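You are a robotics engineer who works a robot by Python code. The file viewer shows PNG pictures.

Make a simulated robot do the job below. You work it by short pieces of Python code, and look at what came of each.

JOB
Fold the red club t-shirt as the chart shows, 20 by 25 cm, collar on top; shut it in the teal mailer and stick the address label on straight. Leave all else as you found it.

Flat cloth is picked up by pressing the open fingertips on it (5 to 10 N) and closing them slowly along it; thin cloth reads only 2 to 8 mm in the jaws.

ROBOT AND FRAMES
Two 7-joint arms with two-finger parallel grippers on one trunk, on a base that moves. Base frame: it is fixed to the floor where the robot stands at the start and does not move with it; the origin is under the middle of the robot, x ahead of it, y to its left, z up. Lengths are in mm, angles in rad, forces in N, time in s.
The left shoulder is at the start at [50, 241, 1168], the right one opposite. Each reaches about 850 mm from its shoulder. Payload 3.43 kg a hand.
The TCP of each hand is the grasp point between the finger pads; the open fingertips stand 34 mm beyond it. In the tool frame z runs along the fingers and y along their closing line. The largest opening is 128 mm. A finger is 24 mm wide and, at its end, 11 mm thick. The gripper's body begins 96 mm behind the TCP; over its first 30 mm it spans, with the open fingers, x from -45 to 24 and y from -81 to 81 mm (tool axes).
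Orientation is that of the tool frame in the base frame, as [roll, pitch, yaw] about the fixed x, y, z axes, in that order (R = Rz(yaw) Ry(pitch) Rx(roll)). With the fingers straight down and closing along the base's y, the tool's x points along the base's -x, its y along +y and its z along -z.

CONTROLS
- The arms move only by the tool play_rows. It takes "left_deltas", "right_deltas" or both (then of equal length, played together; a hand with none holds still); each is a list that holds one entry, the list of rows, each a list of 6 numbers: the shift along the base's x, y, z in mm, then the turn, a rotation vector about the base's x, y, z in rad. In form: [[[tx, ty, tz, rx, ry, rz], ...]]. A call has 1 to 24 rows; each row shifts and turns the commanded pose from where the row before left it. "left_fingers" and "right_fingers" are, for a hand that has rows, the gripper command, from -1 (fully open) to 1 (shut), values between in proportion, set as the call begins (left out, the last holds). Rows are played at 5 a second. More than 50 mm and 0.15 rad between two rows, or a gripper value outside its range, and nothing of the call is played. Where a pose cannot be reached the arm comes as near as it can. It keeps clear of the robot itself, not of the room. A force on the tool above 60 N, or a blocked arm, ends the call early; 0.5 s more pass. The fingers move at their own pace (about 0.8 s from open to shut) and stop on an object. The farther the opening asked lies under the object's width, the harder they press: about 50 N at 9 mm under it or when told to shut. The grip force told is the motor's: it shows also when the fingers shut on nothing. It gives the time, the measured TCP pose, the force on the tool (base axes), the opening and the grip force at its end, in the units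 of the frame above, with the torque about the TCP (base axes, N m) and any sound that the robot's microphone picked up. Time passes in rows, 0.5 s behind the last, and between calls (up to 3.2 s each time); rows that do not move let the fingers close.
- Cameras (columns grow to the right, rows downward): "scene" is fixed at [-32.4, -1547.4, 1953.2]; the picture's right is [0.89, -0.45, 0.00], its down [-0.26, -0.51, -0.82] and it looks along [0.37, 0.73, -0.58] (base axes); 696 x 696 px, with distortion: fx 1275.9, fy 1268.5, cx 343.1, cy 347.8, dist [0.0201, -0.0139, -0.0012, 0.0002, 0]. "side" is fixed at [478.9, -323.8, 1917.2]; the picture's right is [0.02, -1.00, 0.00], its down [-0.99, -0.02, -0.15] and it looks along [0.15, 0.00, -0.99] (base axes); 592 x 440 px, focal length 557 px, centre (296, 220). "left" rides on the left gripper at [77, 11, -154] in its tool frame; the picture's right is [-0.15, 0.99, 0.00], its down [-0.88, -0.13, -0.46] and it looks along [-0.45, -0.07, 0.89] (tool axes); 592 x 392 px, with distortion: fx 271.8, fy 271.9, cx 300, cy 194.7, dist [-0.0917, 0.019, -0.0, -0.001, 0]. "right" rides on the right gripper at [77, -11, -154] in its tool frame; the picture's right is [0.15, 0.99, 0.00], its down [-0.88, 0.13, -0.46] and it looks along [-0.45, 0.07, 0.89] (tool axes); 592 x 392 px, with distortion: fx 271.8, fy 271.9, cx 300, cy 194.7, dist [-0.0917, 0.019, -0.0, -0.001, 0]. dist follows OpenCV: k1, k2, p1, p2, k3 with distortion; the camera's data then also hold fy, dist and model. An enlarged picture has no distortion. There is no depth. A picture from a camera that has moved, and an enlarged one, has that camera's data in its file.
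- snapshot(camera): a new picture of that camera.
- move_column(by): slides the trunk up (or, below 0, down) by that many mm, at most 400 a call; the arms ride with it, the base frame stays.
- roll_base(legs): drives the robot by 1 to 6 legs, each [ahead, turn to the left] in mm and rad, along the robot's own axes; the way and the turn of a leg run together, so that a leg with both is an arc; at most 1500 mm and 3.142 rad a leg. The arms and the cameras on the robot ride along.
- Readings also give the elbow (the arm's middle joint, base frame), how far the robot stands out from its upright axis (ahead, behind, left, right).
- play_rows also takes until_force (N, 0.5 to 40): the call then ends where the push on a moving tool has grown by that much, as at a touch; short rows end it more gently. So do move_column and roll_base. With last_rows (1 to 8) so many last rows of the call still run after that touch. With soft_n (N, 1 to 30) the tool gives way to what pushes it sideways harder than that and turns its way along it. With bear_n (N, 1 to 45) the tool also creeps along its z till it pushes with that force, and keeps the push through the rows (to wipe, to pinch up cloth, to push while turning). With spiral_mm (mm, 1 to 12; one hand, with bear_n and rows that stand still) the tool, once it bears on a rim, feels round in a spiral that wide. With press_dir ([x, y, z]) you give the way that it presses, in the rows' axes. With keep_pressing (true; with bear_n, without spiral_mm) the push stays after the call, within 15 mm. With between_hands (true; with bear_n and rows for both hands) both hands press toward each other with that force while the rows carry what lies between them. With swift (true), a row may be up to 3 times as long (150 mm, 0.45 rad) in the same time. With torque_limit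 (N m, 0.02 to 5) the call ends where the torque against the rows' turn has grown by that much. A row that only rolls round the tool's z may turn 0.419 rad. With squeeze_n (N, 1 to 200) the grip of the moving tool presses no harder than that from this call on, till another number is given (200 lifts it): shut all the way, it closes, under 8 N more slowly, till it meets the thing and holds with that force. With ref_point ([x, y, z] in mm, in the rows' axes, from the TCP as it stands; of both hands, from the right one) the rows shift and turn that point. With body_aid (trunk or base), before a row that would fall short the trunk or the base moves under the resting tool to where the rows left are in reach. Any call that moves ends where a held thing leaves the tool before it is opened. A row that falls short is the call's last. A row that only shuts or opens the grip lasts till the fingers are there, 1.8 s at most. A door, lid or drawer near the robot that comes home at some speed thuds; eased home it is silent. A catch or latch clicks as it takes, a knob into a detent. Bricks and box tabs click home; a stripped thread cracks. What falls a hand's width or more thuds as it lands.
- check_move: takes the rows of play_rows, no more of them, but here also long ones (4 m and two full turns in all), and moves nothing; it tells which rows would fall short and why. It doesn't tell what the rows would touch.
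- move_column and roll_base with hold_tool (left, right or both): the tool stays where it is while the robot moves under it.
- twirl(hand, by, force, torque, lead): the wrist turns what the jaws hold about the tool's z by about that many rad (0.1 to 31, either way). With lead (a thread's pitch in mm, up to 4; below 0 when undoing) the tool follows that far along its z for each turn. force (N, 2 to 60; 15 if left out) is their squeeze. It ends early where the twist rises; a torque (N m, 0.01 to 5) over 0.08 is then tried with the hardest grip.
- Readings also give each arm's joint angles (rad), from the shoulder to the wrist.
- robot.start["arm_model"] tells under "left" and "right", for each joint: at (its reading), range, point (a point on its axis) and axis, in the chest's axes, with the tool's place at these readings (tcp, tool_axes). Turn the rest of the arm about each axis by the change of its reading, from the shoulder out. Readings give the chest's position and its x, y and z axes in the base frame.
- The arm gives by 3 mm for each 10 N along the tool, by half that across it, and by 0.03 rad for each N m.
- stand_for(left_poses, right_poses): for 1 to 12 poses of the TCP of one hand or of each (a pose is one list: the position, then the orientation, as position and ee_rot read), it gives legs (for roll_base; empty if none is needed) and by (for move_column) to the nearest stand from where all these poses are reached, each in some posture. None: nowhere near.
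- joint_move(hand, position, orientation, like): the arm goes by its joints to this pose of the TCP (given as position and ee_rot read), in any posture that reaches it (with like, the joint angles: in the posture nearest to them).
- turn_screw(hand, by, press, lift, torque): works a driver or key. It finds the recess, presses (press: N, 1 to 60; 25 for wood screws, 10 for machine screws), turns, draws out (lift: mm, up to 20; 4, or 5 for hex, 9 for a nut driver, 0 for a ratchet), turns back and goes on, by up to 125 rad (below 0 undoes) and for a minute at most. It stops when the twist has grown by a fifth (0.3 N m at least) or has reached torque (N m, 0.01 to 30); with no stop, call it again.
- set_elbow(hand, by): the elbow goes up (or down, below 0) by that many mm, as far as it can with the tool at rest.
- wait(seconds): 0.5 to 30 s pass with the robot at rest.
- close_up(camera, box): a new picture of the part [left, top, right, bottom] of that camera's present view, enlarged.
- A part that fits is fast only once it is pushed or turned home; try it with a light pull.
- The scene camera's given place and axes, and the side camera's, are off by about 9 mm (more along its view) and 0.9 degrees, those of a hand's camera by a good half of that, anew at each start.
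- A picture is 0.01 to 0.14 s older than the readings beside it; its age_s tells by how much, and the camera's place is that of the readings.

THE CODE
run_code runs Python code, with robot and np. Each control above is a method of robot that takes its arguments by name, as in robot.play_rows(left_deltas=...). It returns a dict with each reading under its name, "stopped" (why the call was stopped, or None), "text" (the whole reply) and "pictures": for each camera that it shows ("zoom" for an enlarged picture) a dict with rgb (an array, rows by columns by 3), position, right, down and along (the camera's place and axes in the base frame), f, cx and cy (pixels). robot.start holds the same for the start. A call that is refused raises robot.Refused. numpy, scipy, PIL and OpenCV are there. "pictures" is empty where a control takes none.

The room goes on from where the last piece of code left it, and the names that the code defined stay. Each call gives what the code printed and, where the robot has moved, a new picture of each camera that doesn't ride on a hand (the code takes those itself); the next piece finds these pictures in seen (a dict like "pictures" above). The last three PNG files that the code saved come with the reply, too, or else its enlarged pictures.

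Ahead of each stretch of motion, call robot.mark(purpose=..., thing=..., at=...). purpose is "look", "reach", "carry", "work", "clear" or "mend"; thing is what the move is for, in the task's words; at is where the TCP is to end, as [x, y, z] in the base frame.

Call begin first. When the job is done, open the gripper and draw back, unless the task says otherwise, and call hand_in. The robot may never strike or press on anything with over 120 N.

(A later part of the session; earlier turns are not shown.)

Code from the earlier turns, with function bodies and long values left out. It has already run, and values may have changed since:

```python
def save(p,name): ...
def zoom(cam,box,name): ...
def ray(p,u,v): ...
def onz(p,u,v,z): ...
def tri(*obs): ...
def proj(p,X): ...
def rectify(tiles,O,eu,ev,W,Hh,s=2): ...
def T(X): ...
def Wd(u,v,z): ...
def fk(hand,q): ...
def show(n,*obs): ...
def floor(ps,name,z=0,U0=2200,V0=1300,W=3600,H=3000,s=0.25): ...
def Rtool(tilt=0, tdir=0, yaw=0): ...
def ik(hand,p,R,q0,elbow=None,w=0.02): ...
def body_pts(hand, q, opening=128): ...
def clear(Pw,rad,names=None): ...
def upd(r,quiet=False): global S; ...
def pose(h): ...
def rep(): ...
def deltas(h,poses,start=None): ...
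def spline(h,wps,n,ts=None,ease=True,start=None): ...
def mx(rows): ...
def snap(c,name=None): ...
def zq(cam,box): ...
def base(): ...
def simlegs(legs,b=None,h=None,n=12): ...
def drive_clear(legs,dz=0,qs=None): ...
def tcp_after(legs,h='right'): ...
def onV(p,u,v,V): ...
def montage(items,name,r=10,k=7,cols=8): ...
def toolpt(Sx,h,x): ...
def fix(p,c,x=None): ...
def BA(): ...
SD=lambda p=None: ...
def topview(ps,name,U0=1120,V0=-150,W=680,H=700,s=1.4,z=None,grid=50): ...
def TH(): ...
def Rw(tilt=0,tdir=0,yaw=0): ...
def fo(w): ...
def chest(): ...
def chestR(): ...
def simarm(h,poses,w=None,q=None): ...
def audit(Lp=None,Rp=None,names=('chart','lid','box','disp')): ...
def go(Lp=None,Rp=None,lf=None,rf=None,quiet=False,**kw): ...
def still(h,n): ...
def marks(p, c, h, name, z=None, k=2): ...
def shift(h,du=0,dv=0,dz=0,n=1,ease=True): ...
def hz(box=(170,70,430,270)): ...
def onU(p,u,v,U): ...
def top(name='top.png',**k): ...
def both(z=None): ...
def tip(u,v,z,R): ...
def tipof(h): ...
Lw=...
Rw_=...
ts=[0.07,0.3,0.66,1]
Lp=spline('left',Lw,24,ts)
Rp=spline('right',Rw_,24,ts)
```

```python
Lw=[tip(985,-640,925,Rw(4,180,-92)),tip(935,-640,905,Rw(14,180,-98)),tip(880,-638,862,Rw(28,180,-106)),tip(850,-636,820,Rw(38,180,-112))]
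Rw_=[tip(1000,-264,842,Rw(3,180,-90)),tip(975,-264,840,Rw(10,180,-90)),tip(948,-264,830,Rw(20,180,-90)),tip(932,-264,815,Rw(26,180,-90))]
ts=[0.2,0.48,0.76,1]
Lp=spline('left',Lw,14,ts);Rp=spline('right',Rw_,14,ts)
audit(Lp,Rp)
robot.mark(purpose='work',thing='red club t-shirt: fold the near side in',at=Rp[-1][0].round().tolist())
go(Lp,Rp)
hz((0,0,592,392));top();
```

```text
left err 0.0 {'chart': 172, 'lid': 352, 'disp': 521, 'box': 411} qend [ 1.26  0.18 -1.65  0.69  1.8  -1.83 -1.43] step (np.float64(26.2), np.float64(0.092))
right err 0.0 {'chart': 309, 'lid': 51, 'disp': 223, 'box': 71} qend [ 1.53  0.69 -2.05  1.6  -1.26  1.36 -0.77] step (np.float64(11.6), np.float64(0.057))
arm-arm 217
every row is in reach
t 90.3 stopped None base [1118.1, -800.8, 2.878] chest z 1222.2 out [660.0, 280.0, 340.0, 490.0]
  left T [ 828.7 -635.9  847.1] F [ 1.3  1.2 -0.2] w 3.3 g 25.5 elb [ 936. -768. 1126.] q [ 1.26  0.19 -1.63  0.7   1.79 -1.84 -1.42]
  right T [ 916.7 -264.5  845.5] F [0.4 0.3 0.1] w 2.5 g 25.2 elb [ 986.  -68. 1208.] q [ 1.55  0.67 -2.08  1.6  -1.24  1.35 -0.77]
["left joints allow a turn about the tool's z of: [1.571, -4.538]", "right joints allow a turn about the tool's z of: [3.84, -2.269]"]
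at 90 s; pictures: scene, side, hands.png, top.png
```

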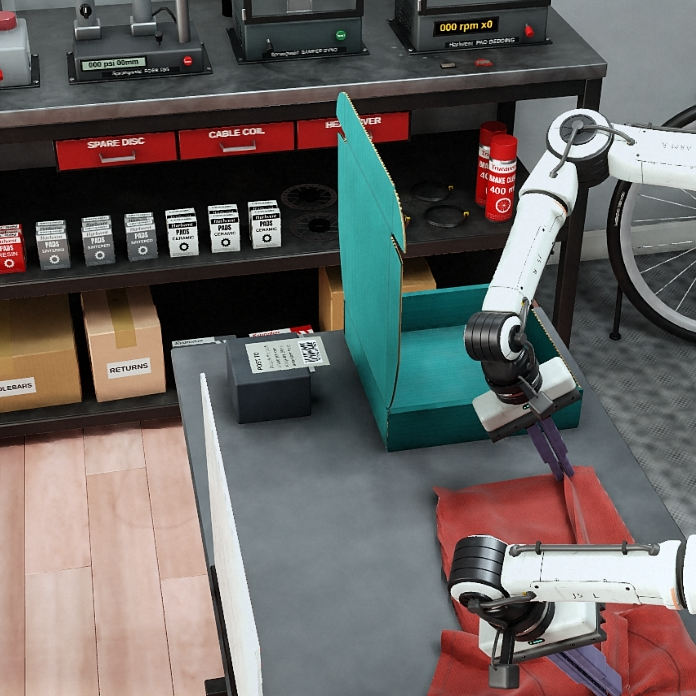

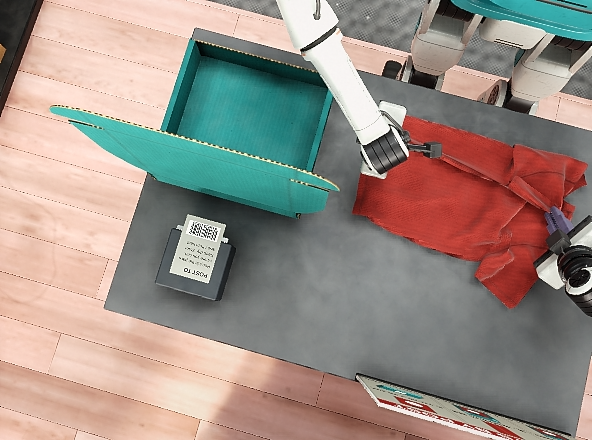

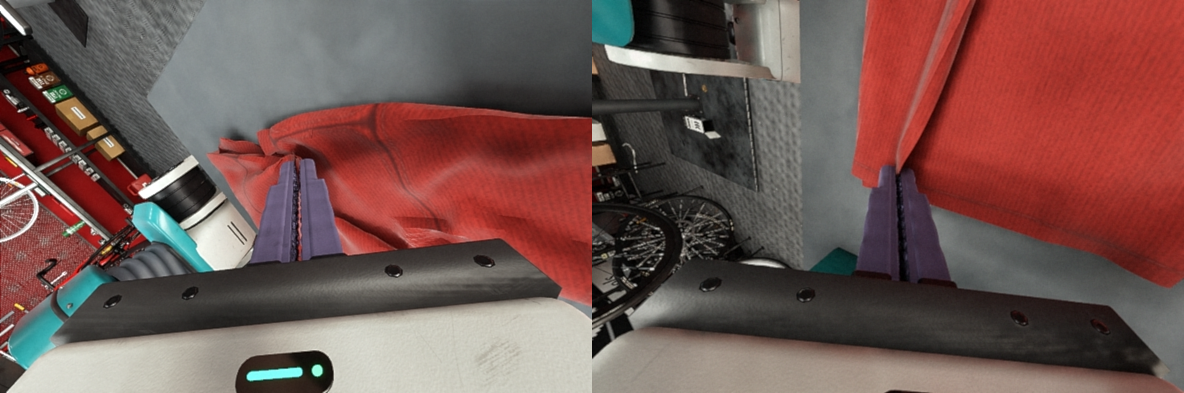

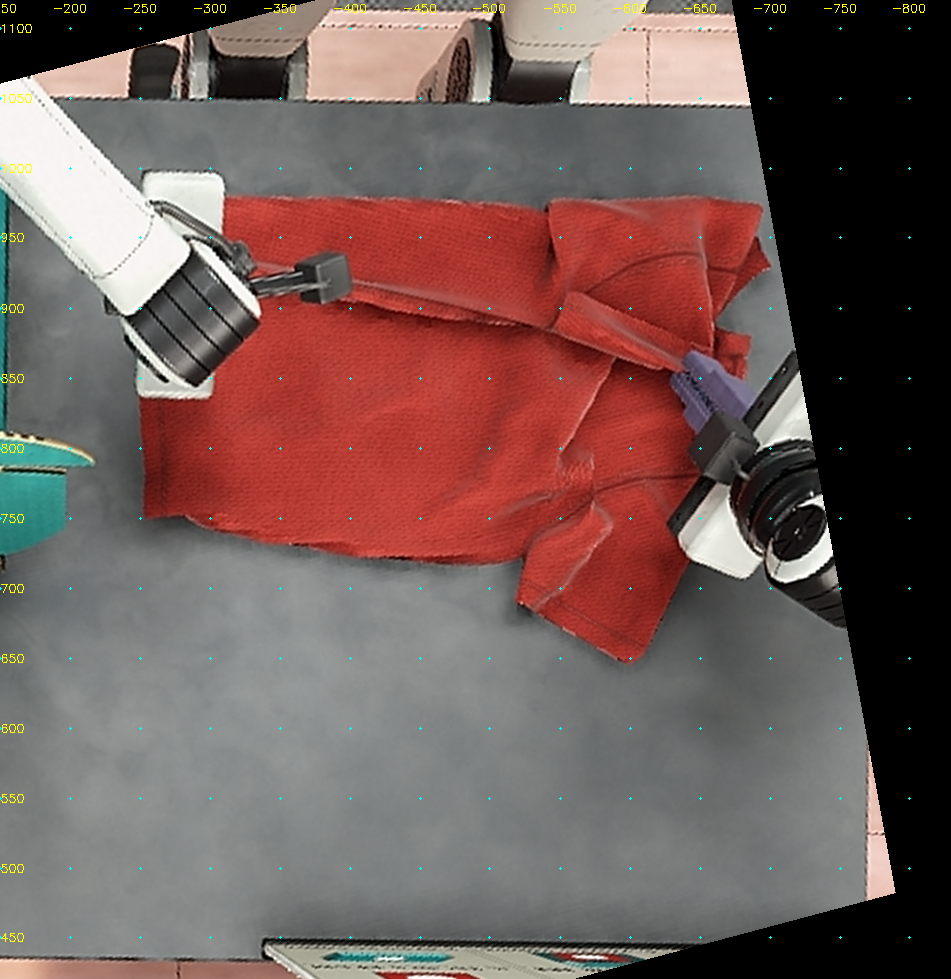

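```python
Lw=[tip(844,-636,824,Rw(38,180,-112)),tip(826,-636,848,Rw(34,180,-110)),tip(890,-660,870,Rw(14,180,-98)),tip(963,-676,832,Rw(0,0,-90))]
Rw_=[tip(926,-264,819,Rw(26,180,-90)),tip(908,-264,842,Rw(24,180,-90)),tip(930,-264,862,Rw(10,180,-90)),tip(968,-264,832,Rw(0,0,-90))]
ts=[0.2,0.38,0.68,1]
Lp=spline('left',Lw,17,ts);Rp=spline('right',Rw_,17,ts)
audit(Lp,Rp)
robot.mark(purpose='reach',thing='red club t-shirt: both ends of the near crease',at=Rp[-1][0].round().tolist())
go(Lp,Rp,lf=fo(32),rf=fo(32))
both();top();
```

```text
left err 0.0 {'chart': 162, 'lid': 352, 'disp': 521, 'box': 410} qend [ 1.26  0.91 -1.7   2.25  1.19 -1.41 -0.18] step (np.float64(26.5), np.float64(0.102))
right err 0.0 {'chart': 295, 'lid': 39, 'disp': 218, 'box': 72} qend [ 1.68  0.96 -2.18  2.27 -1.87  1.14 -0.22] step (np.float64(13.6), np.float64(0.062))
arm-arm 226
every row is in reach
t 94.6 stopped None base [1118.0, -800.8, 2.878] chest z 1223.8 out [380.0, 280.0, 540.0, 550.0]
  left T [ 963.8 -676.2  865.9] F [ 1.1 -0.   0.8] w 32.2 g 0.0 elb [1028. -963. 1168.] q [ 1.31  0.91 -1.76  2.26  1.19 -1.37 -0.17]
  right T [ 968.2 -264.1  865.6] F [-0.6  0.   0.5] w 31.5 g 0.1 elb [1046.   -6. 1235.] q [ 1.69  0.95 -2.19  2.27 -1.87  1.13 -0.21]
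["left joints allow a turn about the tool's z of: [2.967, -3.316]", "right joints allow a turn about the tool's z of: [3.316, -2.793]"]
at 95 s; pictures: scene, side, left.png, right.png, top.png
```

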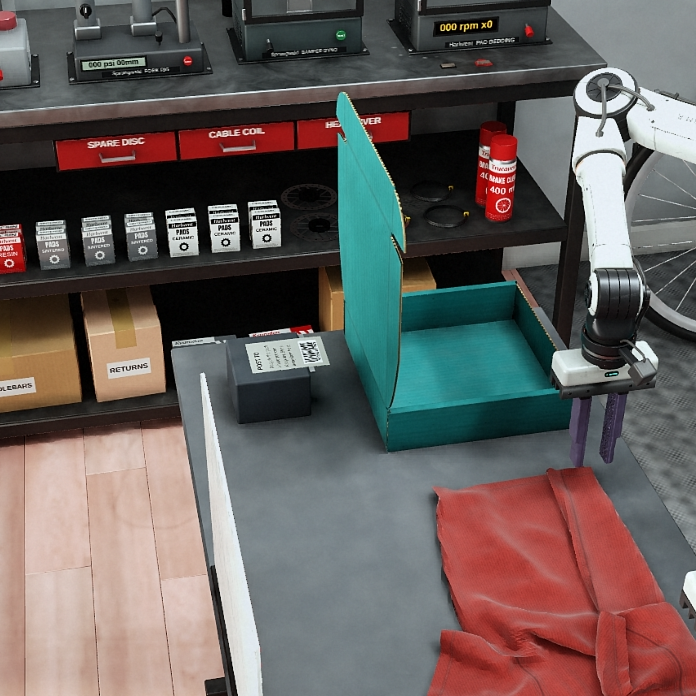

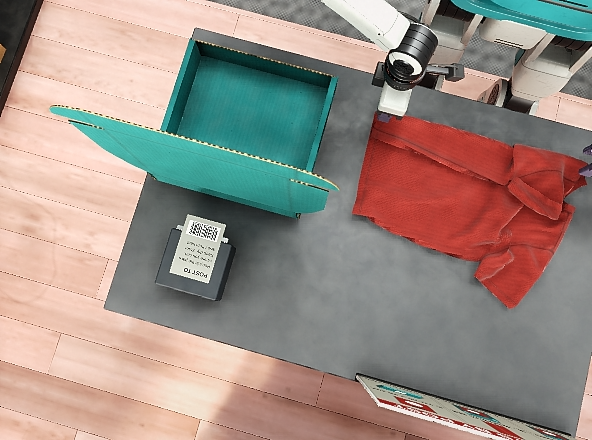

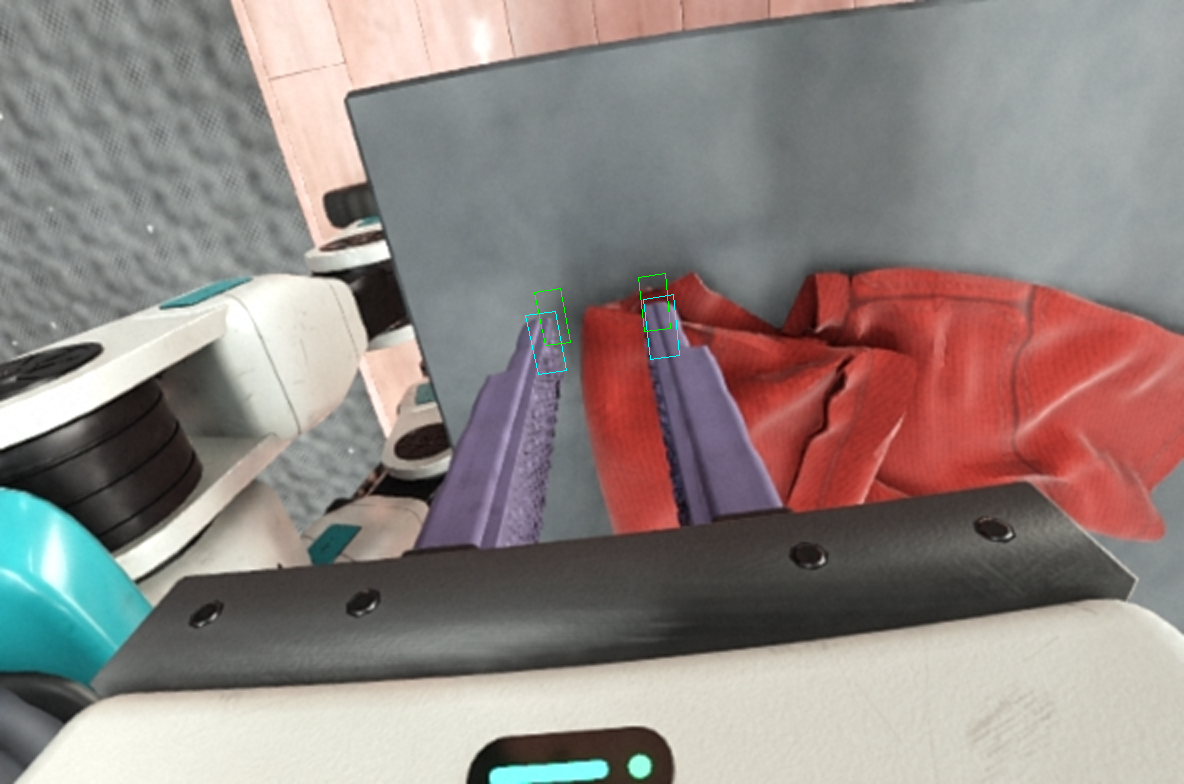

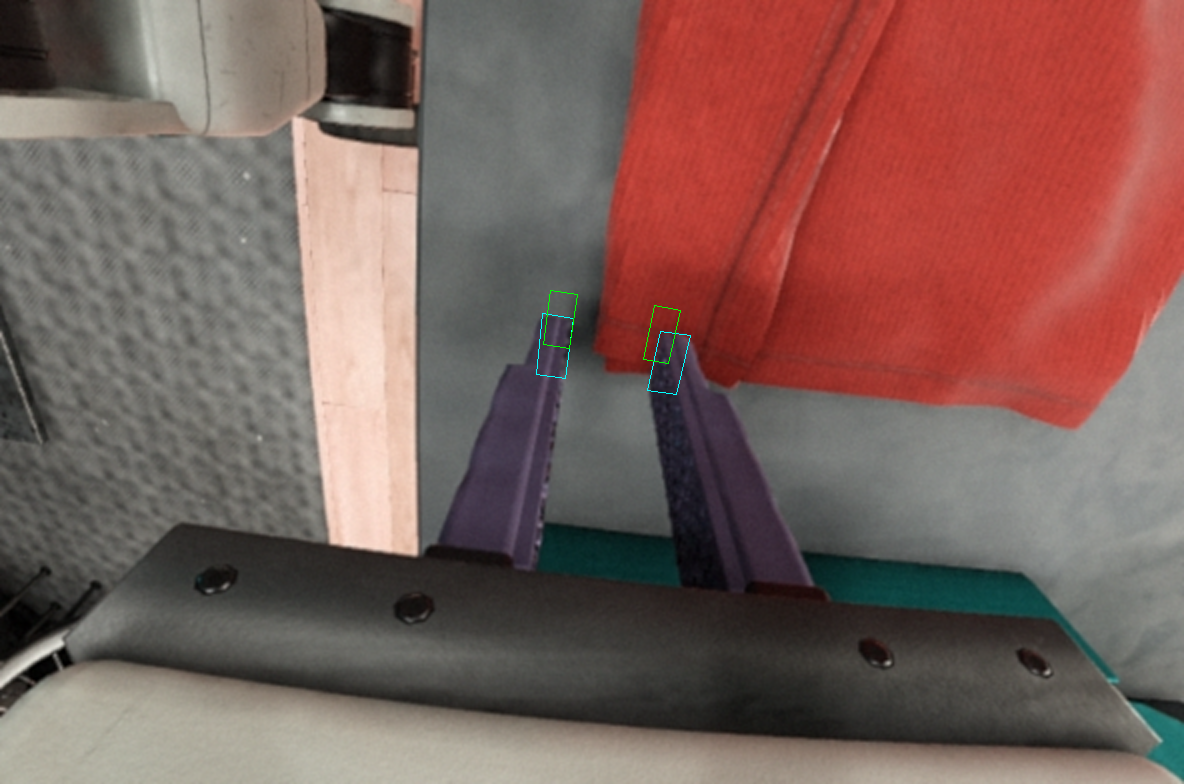

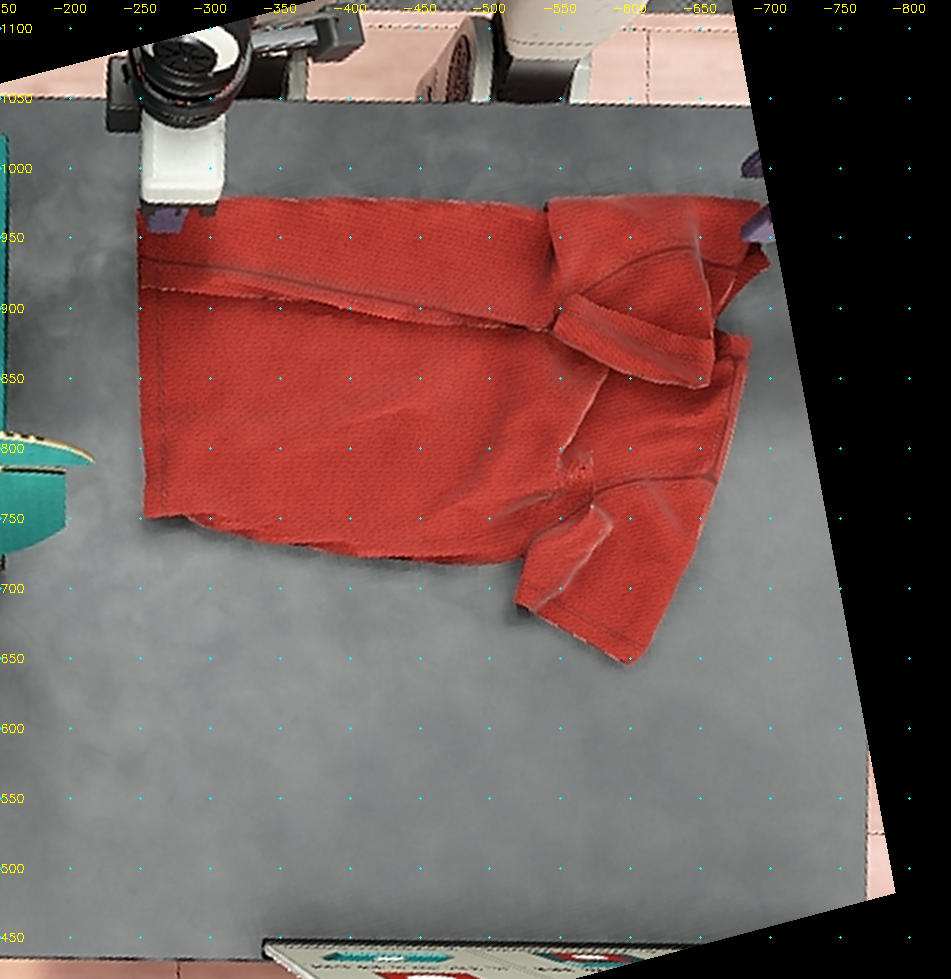

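```python
robot.mark(purpose='mend',thing='red club t-shirt: pinch both ends of the near crease',at=Wd(960,-267,837).round().tolist())
go(shift('left',-4,10,-22,4),shift('right',-8,-3,-23,4),quiet=True)
go(still('left',5),still('right',5),bear_n=7,keep_pressing=True)
go(still('left',6),still('right',6),lf=1,rf=1,bear_n=7,squeeze_n=25)
hz();top();
```

```text
t 97.0 stopped None base [1118.0, -800.8, 2.878] chest z 1224.0 out [390.0, 280.0, 520.0, 540.0]
  left T [ 959.1 -665.7  837.7] F [ 1.  -1.8  6.9] w 32.2 g 0.0 elb [1019. -950. 1152.] q [ 1.25  0.85 -1.78  2.19  1.12 -1.33 -0.15]
  right T [ 959.8 -267.2  837.7] F [0.9 0.6 8.4] w 31.3 g 0.1 elb [1034.  -16. 1221.] q [ 1.61  0.9  -2.2   2.19 -1.93  1.08 -0.2 ]
["left joints allow a turn about the tool's z of: [2.967, -3.316]", "right joints allow a turn about the tool's z of: [3.316, -2.793]"]
t 100.0 stopped None base [1118.1, -800.8, 2.878] chest z 1223.9 out [390.0, 280.0, 520.0, 540.0]
  left T [ 958.8 -665.4  837.9] F [0.9 0.2 7.8] w 4.0 g 26.7 elb [1020. -951. 1152.] q [ 1.25  0.85 -1.78  2.18  1.13 -1.33 -0.17]
  right T [ 959.3 -267.3  837.8] F [ 0.4 -0.3  7.3] w 3.4 g 26.9 elb [1035.  -15. 1220.] q [ 1.61  0.9  -2.2   2.19 -1.93  1.08 -0.2 ]
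["left joints allow a turn about the tool's z of: [2.967, -3.316]", "right joints allow a turn about the tool's z of: [3.316, -2.793]"]
at 100 s; pictures: scene, side, hands.png, top.png
```

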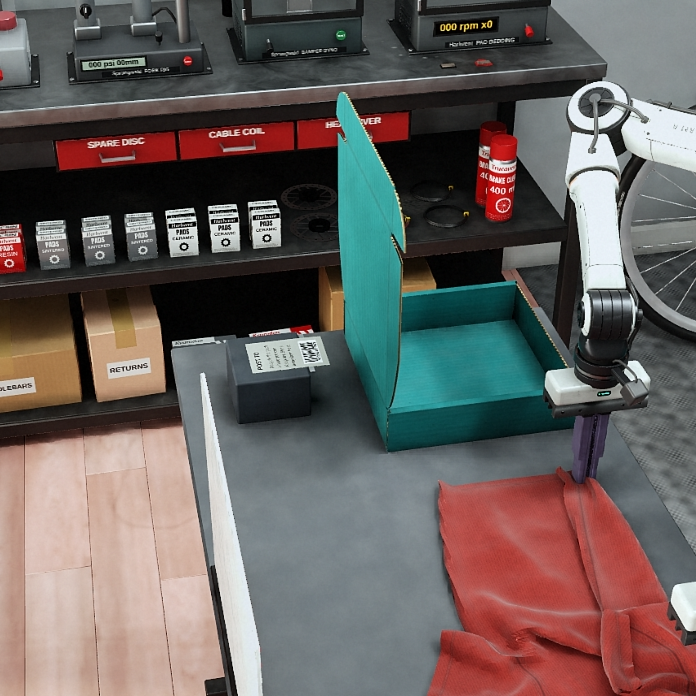

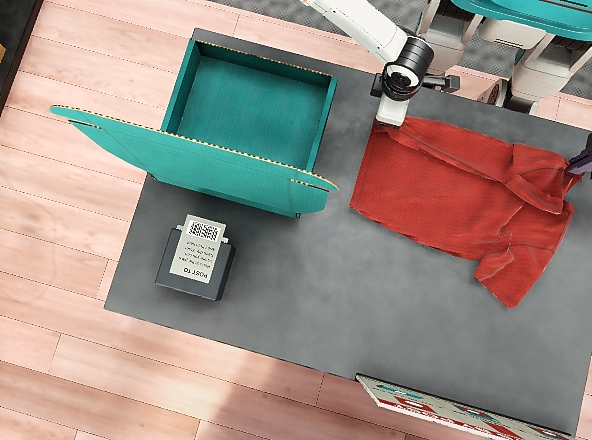

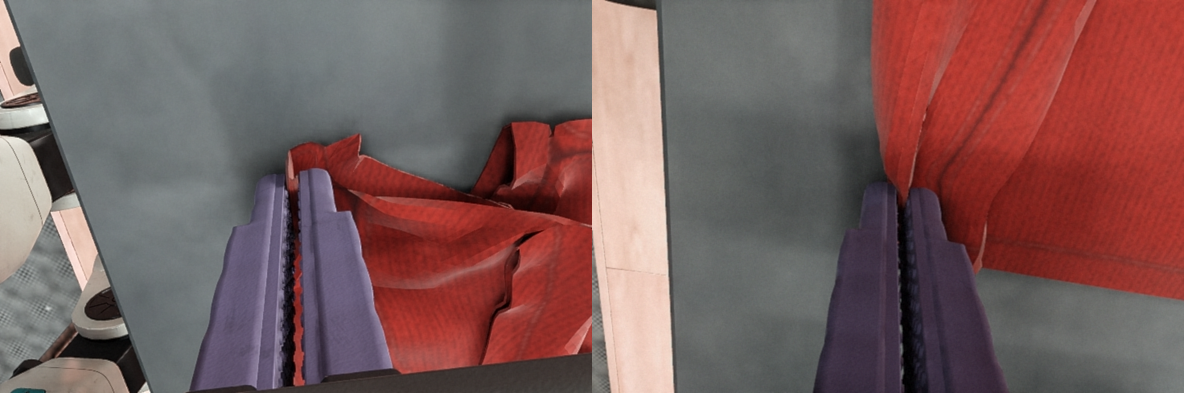

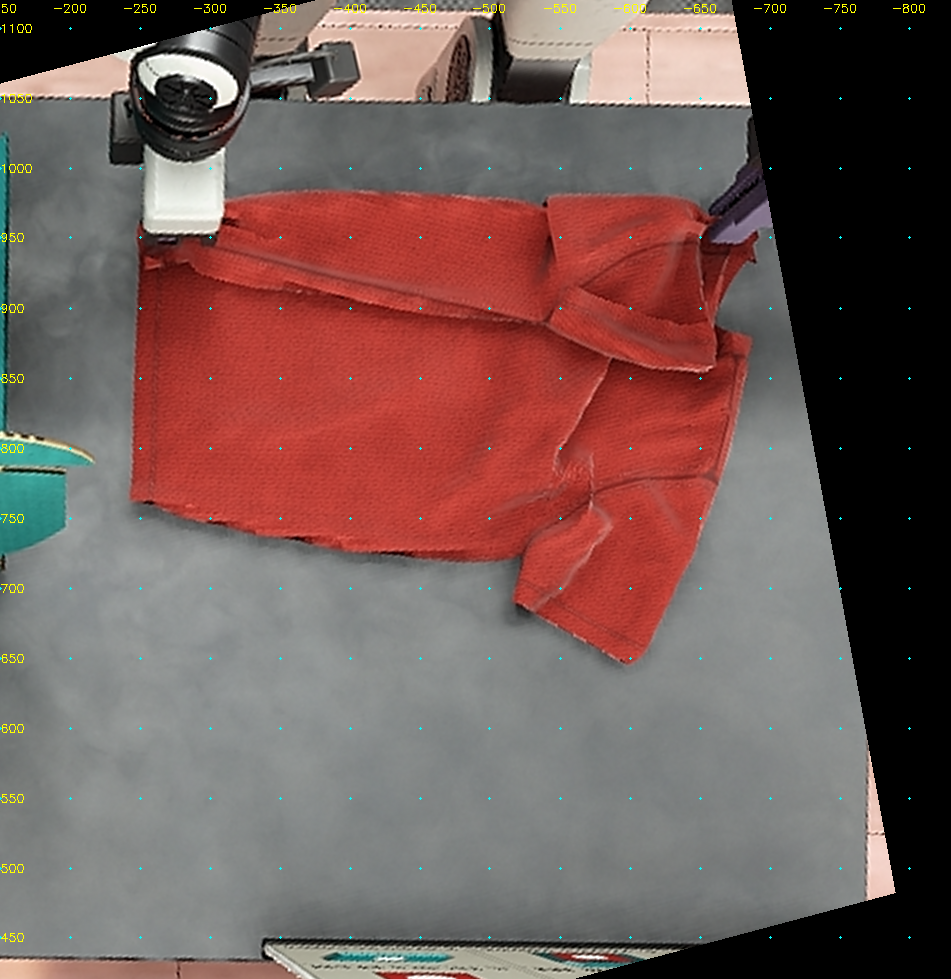

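```python
Lw=[tip(955,-696,850,Rw(0,0,-90)),tip(880,-698,990,Rw(15,0,-90)),tip(730,-698,1140,Rw(38,0,-90)),tip(575,-698,1195,Rw(50,0,-90))]
Rw_=[tip(955,-264,850,Rw(0,0,-90)),tip(880,-264,990,Rw(15,0,-90)),tip(730,-264,1140,Rw(38,0,-90)),tip(575,-264,1195,Rw(50,0,-90))]
ts=[0.14,0.42,0.74,1]
Lp=spline('left',Lw,24,ts);Rp=spline('right',Rw_,24,ts)
audit(Lp,Rp)
print([round(min(clear(P,r,['lid']).values())) for q,e,er,P,r in simarm('right',Rp)])
```

```text
left err 0.0 {'chart': 137, 'lid': 436, 'disp': 626, 'box': 472} qend [ 1.8   0.67 -1.45  1.5   1.08 -1.26 -0.69] step (np.float64(35.0), np.float64(0.067))
right err 0.0 {'chart': 153, 'lid': 11, 'disp': 295, 'box': 93} qend [ 2.06  0.67 -1.84  1.48 -1.87  1.05 -0.63] step (np.float64(35.0), np.float64(0.067))
arm-arm 245
every row is in reach
[152, 151, 150, 148, 148, 147, 144, 137, 129, 119, 111, 100, 88, 75, 56, 41, 36, 36, 36, 37, 31, 21, 14, 11]
at 102 s; pictures: scene, side
```

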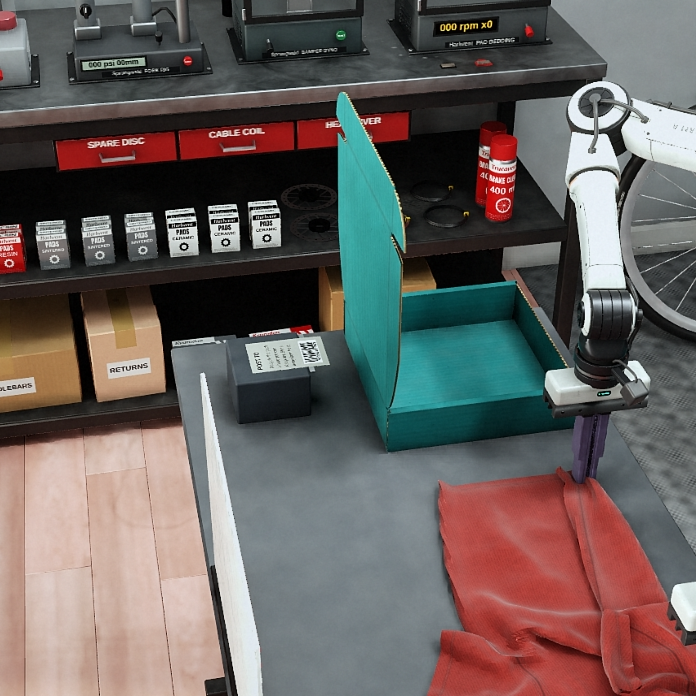

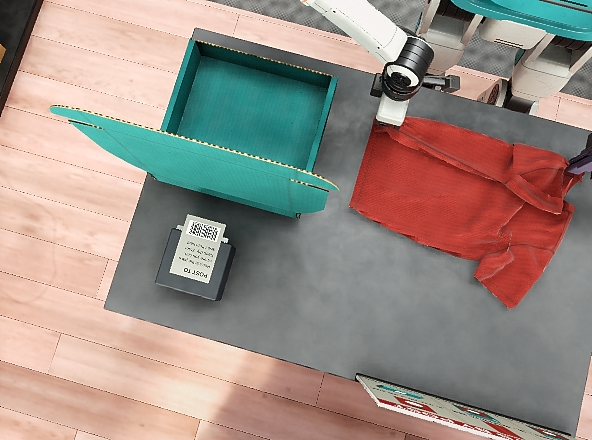

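```python
Lw=[tip(955,-699,850,Rw(0,0,-90)),tip(880,-705,990,Rw(15,0,-90)),tip(730,-707,1140,Rw(38,0,-90)),tip(578,-707,1198,Rw(50,0,-90))]
Rw_=[tip(955,-268,850,Rw(0,0,-90)),tip(880,-271,990,Rw(15,-5,-90)),tip(730,-273,1140,Rw(38,-7,-90)),tip(578,-273,1198,Rw(50,-7,-90))]
Lp=spline('left',Lw,24,ts);Rp=spline('right',Rw_,24,ts)
robot.mark(purpose='mend',thing='red club t-shirt: hang it by the crease so the wrinkles fall out',at=Rp[-1][0].round().tolist())
go(Lp,Rp)
hz((0,0,592,392));zoom('scene',[220,250,666,696],'z1.png');
```

```text
t 107.2 stopped None base [1118.0, -800.8, 2.878] chest z 1223.6 out [720.0, 280.0, 490.0, 460.0]
  left T [ 605.4 -707.8 1217.2] F [ 0.1  1.5 -0.9] w 3.8 g 25.6 elb [ 985. -917. 1281.] q [ 1.79  0.71 -1.44  1.53  1.08 -1.27 -0.7 ]
  right T [ 604.1 -276.6 1217. ] F [ 2.9 -1.3  0.4] w 3.4 g 26.5 elb [ 998.  -94. 1347.] q [ 2.06  0.58 -1.85  1.46 -1.92  1.16 -0.59]
["left joints allow a turn about the tool's z of: [2.443, -4.712]", "right joints allow a turn about the tool's z of: [4.189, -2.443]"]
z1.png (696, 696, 3) {'position': array([  -32.4, -1547.4,  1953.2]), 'right': array([ 0.89, -0.45,  0.  ]), 'down': array([-0.26, -0.51, -0.82]), 'along': array([ 0.37,  0.73, -0.58]), 'f': 1980.6, 'cx': 193.1, 'cy': 152.6, 'age_s': 0.027}
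at 108 s; pictures: scene, side, hands.png, z1.png
```

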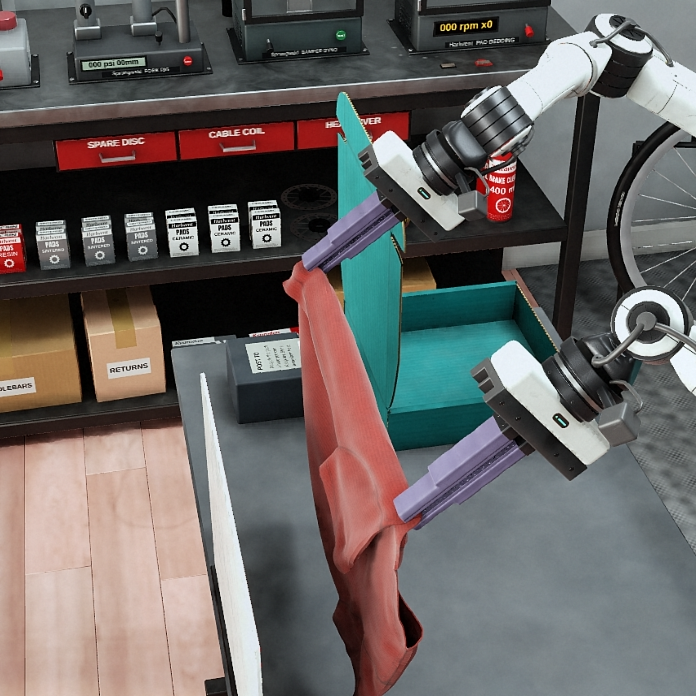

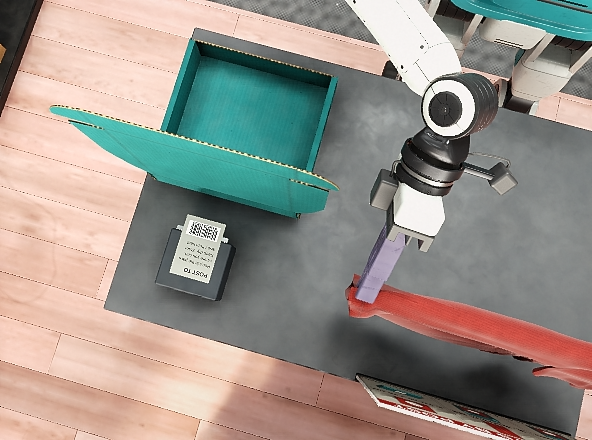

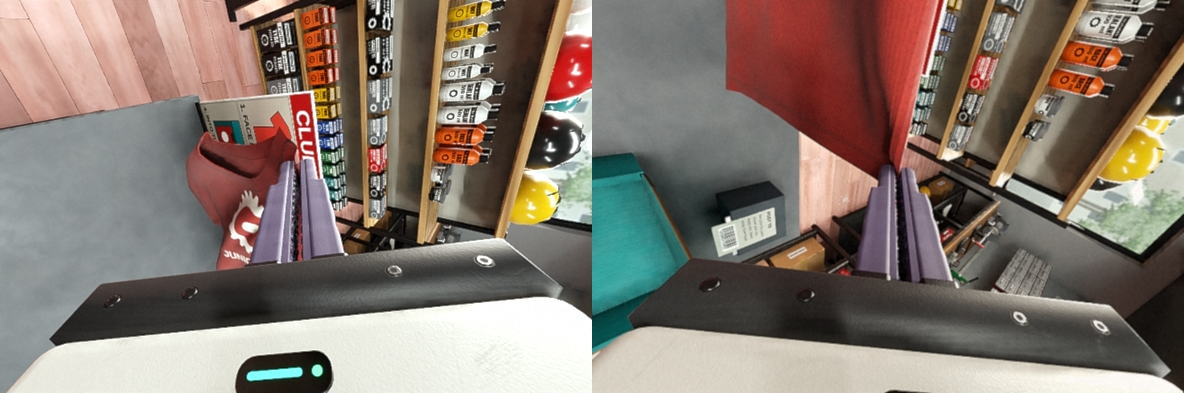

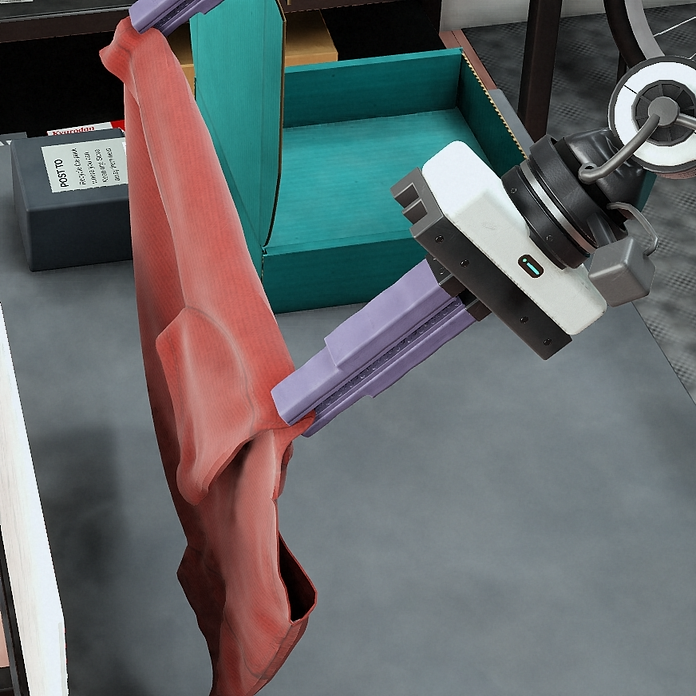

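```python
a=zoom('left',[150,90,340,280],'z1.png');b=zoom('right',[60,0,380,212],'z2.png');c=zoom('scene',[310,480,526,696],'z3.png')
```

```text
z1.png (393, 592, 3) {'position': array([ 495.4, -940. , 1325.4]), 'right': array([-0.58,  0.31,  0.76]), 'down': array([0.65, 0.74, 0.19]), 'along': array([-0.5 ,  0.6 , -0.63]), 'f': 540.8, 'cx': 410.6, 'cy': 216.6, 'age_s': 0.043}
z2.png (393, 592, 3) {'position': array([ 608.5, -538.6, 1301.5]), 'right': array([-0.68, -0.01,  0.73]), 'down': array([0.5 , 0.72, 0.48]), 'along': array([-0.53,  0.69, -0.49]), 'f': 456.6, 'cx': 447.2, 'cy': 361.3, 'age_s': 0.031}
z3.png (696, 696, 3) {'position': array([  -32.4, -1547.4,  1953.2]), 'right': array([ 0.89, -0.45,  0.  ]), 'down': array([-0.26, -0.51, -0.82]), 'along': array([ 0.37,  0.73, -0.58]), 'f': 4089.2, 'cx': 108.0, 'cy': -426.1, 'age_s': 0.032}
at 109 s; pictures: z1.png, z2.png, z3.png
```

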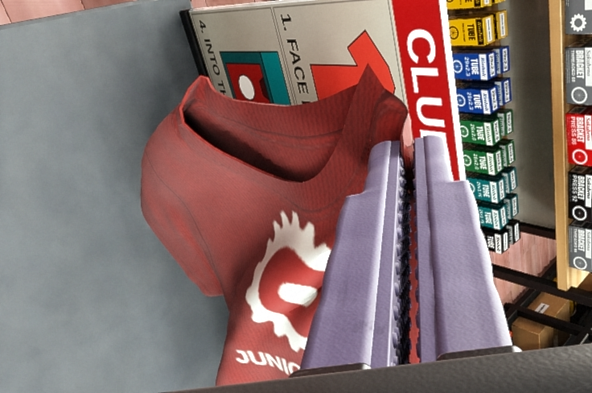

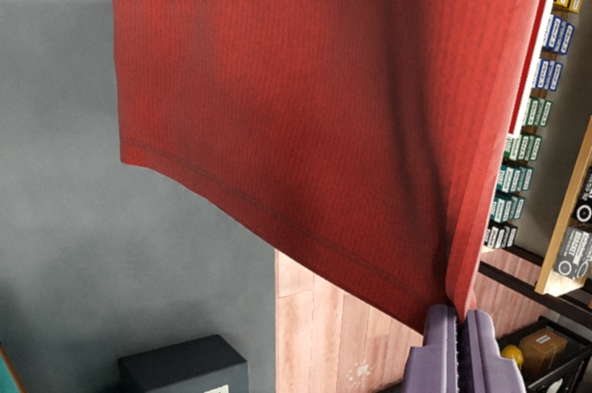

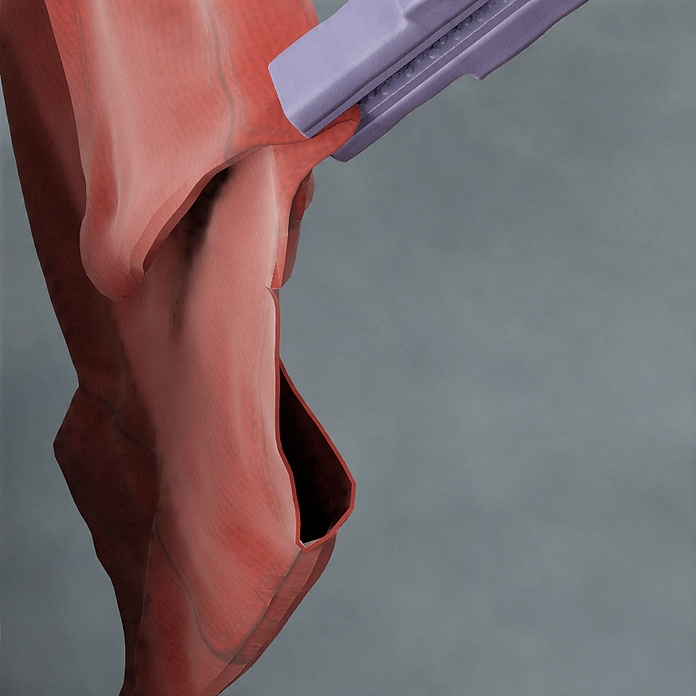

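```python
for V in (-250,-260,-270,-280):print(T(onV(fix(b,'right'),121,163,V)))
print(T(onV(fix(c,'scene'),80,388,-550)),T(onV(fix(c,'scene'),54,445,-535)))
show('collar tip',(fix(a,'left'),203,76),(fix(c,'scene'),300,547))
show('collar tip up',(fix(a,'left'),368,64),(fix(c,'scene'),272,290))
```

```text
[ 594.22 -250.    837.9 ]
[ 604.89 -260.    876.45]
[ 615.56 -270.    915.  ]
[ 626.22 -280.    953.55]
[ 549.76 -550.    938.94] [ 543.63 -535.    897.27]
collar tip [ 575.47 -735.75 1055.35] [0.6, 0.6]
collar tip up [ 563.04 -740.14 1164.57] [0.3, 0.3]
at 109 s; pictures: none, as the robot has not moved
```

```python
a=zoom('side',[325,255,425,330],'z1.png');b=zoom('right',[60,60,260,192],'z2.png')
for z in (900,945,990):print(T(onz(fix(a,'side'),178,120,z)))
```

```text
z1.png (440, 592, 3) {'position': array([ 478.9, -323.8, 1917.2]), 'right': array([ 0.02, -1.  ,  0.  ]), 'down': array([-0.99, -0.02, -0.15]), 'along': array([ 0.15,  0.  , -0.99]), 'f': 3269.4, 'cx': -167.5, 'cy': -205.3, 'age_s': 0.042}
z2.png (393, 592, 3) {'position': array([ 608.5, -538.6, 1301.5]), 'right': array([-0.68, -0.01,  0.73]), 'down': array([0.5 , 0.72, 0.48]), 'along': array([-0.53,  0.69, -0.49]), 'f': 728.7, 'cx': 699.3, 'cy': 396.2, 'age_s': 0.031}
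[ 623.77 -280.37  900.  ]
[ 620.41 -276.54  945.  ]
[ 617.06 -272.71  990.  ]
at 109 s; pictures: z1.png, z2.png
```

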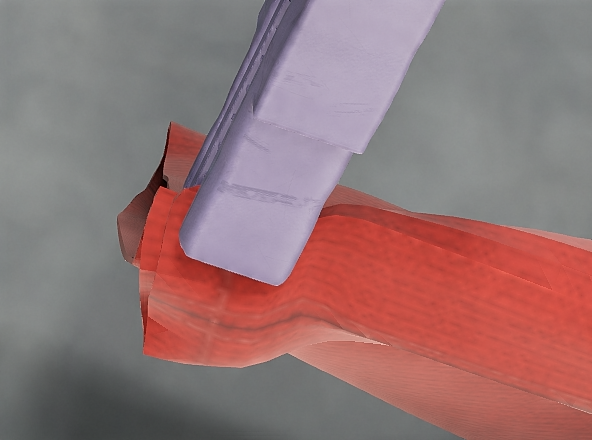

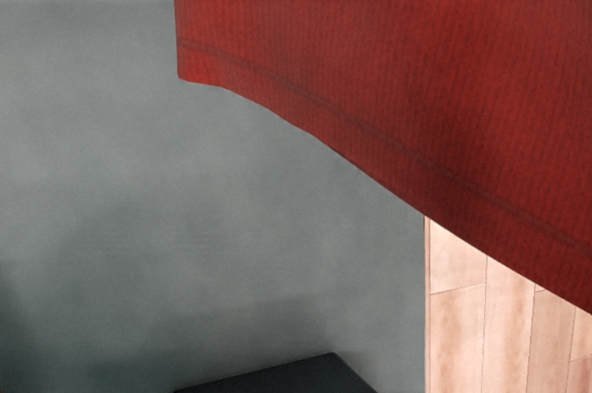

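```python
path=[(580,1188,50,2),(586,1170,49,6),(602,1148,48,12),(622,1124,46,20),(645,1105,44,26),(762,1060,34,26),(878,962,22,16),(942,880,14,7),(970,838,11,2),(982,820,10,0),(986,814,10,0)]
Lp=[tip(u,-708,z-d*0.5,Rw(t,0,-90)) for u,z,t,d in path]
Rp=[tip(u,-273,z+d*0.5,Rw(t,-7*t/50,-90)) for u,z,t,d in path]
audit(Lp,Rp)
print([round(min(clear(P,r,['lid']).values())) for q,e,er,P,r in simarm('right',Rp)])
```

```text
left err 0.0 {'chart': 130, 'lid': 444, 'disp': 676, 'box': 508} qend [ 1.2   1.07 -1.85  2.45  0.8  -1.33 -0.06] step (np.float64(141.7), np.float64(0.209))
right err 0.0 {'chart': 145, 'lid': 24, 'disp': 306, 'box': 101} qend [ 1.56  0.97 -2.23  2.43 -2.31  1.17  0.09] step (np.float64(148.3), np.float64(0.21))
arm-arm 255
every row is in reach
[28, 24, 27, 25, 28, 57, 135, 175, 194, 202, 206]
at 109 s; pictures: scene, side
```

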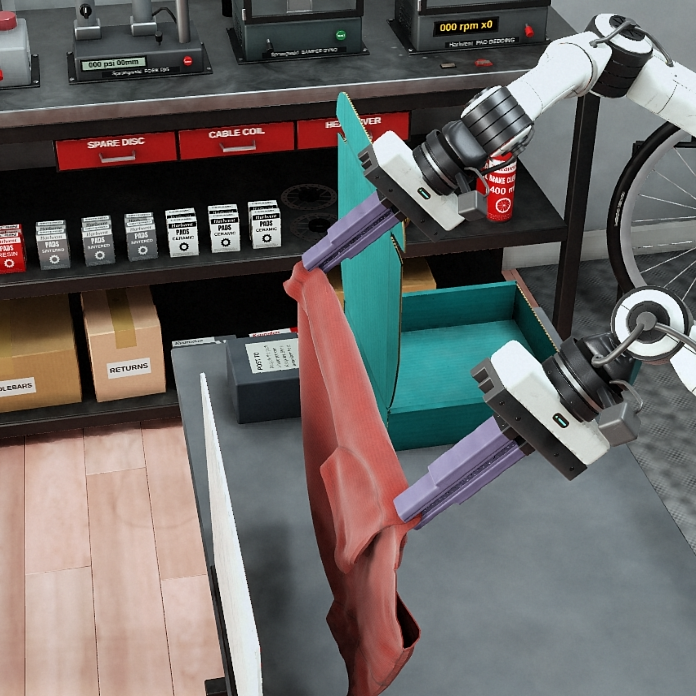

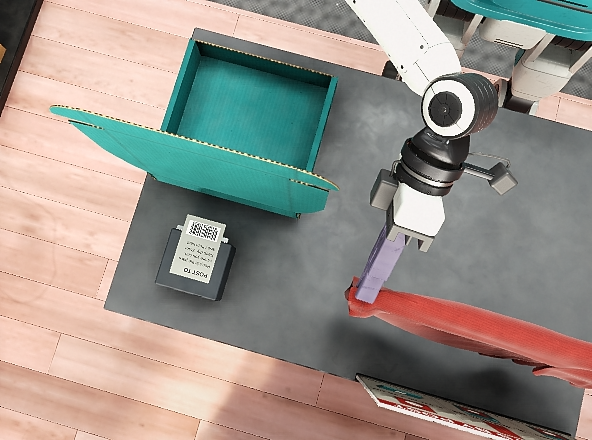

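```python
path=[(580,1188,50,2),(586,1170,49,6),(602,1148,48,12),(620,1124,46,20),(640,1106,44,26),(758,1062,34,26),(872,968,22,16),(935,890,14,7),(962,848,10,2),(974,830,8,0),(978,825,8,0)]
Lp=[tip(u,-708,z-d*0.5,Rw(t,0,-90)) for u,z,t,d in path]
Rp=[tip(u,-273,z+d*0.5,Rw(t,-7*t/50,-90)) for u,z,t,d in path]
robot.mark(purpose='work',thing='red club t-shirt: lay it flat, face down, near side in',at=Rp[-1][0].round().tolist())
go(Lp,Rp,swift=True)
hz((0,0,592,392));top();
```

```text
t 111.5 stopped None base [1118.0, -800.8, 2.878] chest z 1224.0 out [350.0, 280.0, 570.0, 560.0]
  left T [ 982.5 -708.8  858.6] F [-0.2  0.3 -0.6] w 3.8 g 25.2 elb [1071. -995. 1167.] q [ 1.25  1.08 -1.81  2.42  0.93 -1.33 -0.11]
  right T [ 982.8 -272.9  859.2] F [ 0.3 -0.7 -0.3] w 3.4 g 26.2 elb [1053.   -0. 1214.] q [ 1.58  0.98 -2.17  2.41 -2.19  1.18  0.01]
["left joints allow a turn about the tool's z of: [3.142, -3.316]", "right joints allow a turn about the tool's z of: [3.142, -3.142]"]
at 112 s; pictures: scene, side, hands.png, top.png
```

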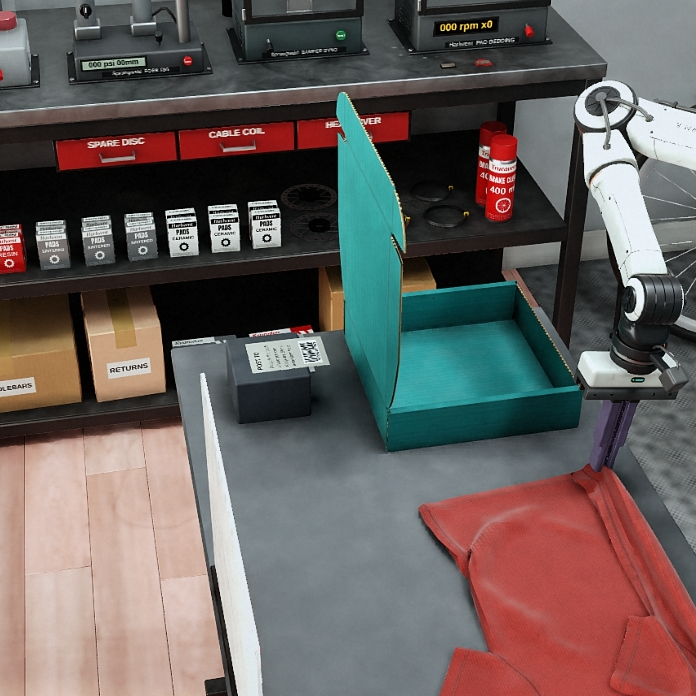

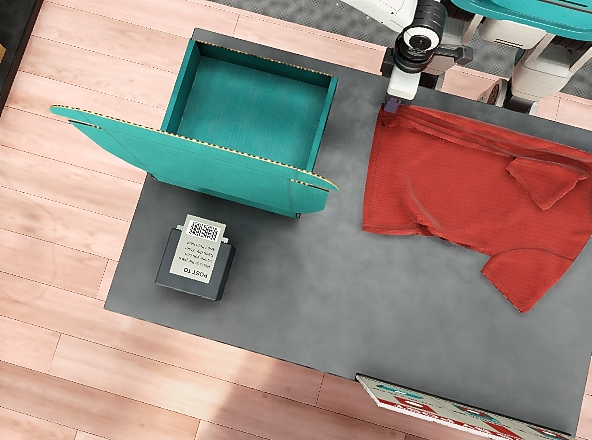

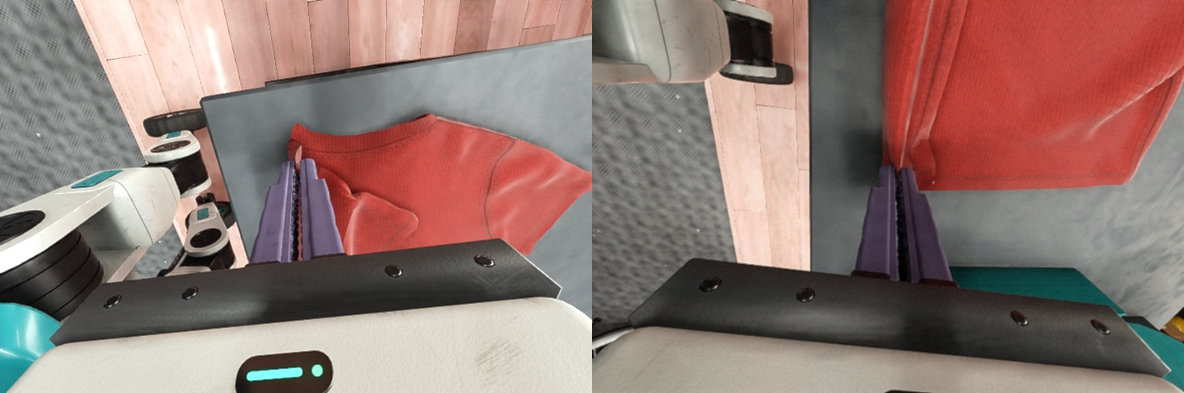

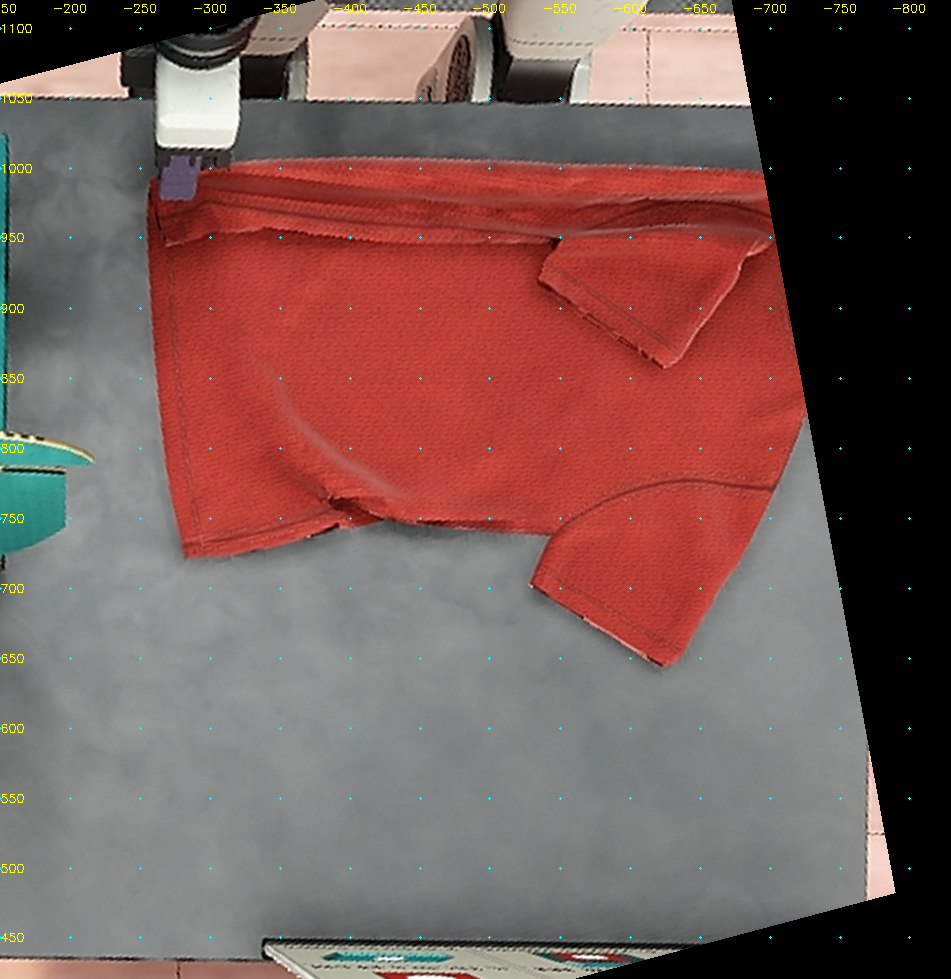

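```python
robot.mark(purpose='work',thing='red club t-shirt: set the near crease down',at=Wd(1002,-273,844).round().tolist())
go(spline('left',[tip(1002,-708,810,Rw(0,0,-90))],5),spline('right',[tip(1002,-272,810,Rw(0,0,-90))],5),quiet=True)
robot.mark(purpose='clear',thing='red club t-shirt: let the near crease go',at=Wd(1025,-273,880).round().tolist())
ts=[0.25,0.65,1]
go(spline('left',[tip(1004,-708,811,Rw(0,0,-90)),tip(1032,-708,813,Rw(0,0,-90)),tip(1028,-706,850,Rw(0,0,-90))],11,ts,ease=False),
   spline('right',[tip(1004,-272,811,Rw(0,0,-90)),tip(1032,-272,813,Rw(0,0,-90)),tip(1028,-274,850,Rw(0,0,-90))],11,ts,ease=False),lf=fo(26),rf=fo(26))
hz((0,0,592,392));top();
```

```text
t 115.9 stopped None base [1118.0, -800.8, 2.878] chest z 1223.9 out [320.0, 280.0, 570.0, 560.0]
  left T [1028.1 -706.6  883.9] F [0.2 0.8 0.5] w 25.8 g 0.1 elb [1075. -999. 1174.] q [ 1.28  1.1  -1.76  2.51  1.13 -1.42 -0.11]
  right T [1028.1 -274.   884.3] F [-0.4  0.1  0.4] w 26.4 g 0.0 elb [1063.    6. 1223.] q [ 1.62  1.02 -2.12  2.49 -1.97  1.25 -0.05]
["left joints allow a turn about the tool's z of: [2.967, -3.142]", "right joints allow a turn about the tool's z of: [3.142, -2.967]"]
at 116 s; pictures: scene, side, hands.png, top.png
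```

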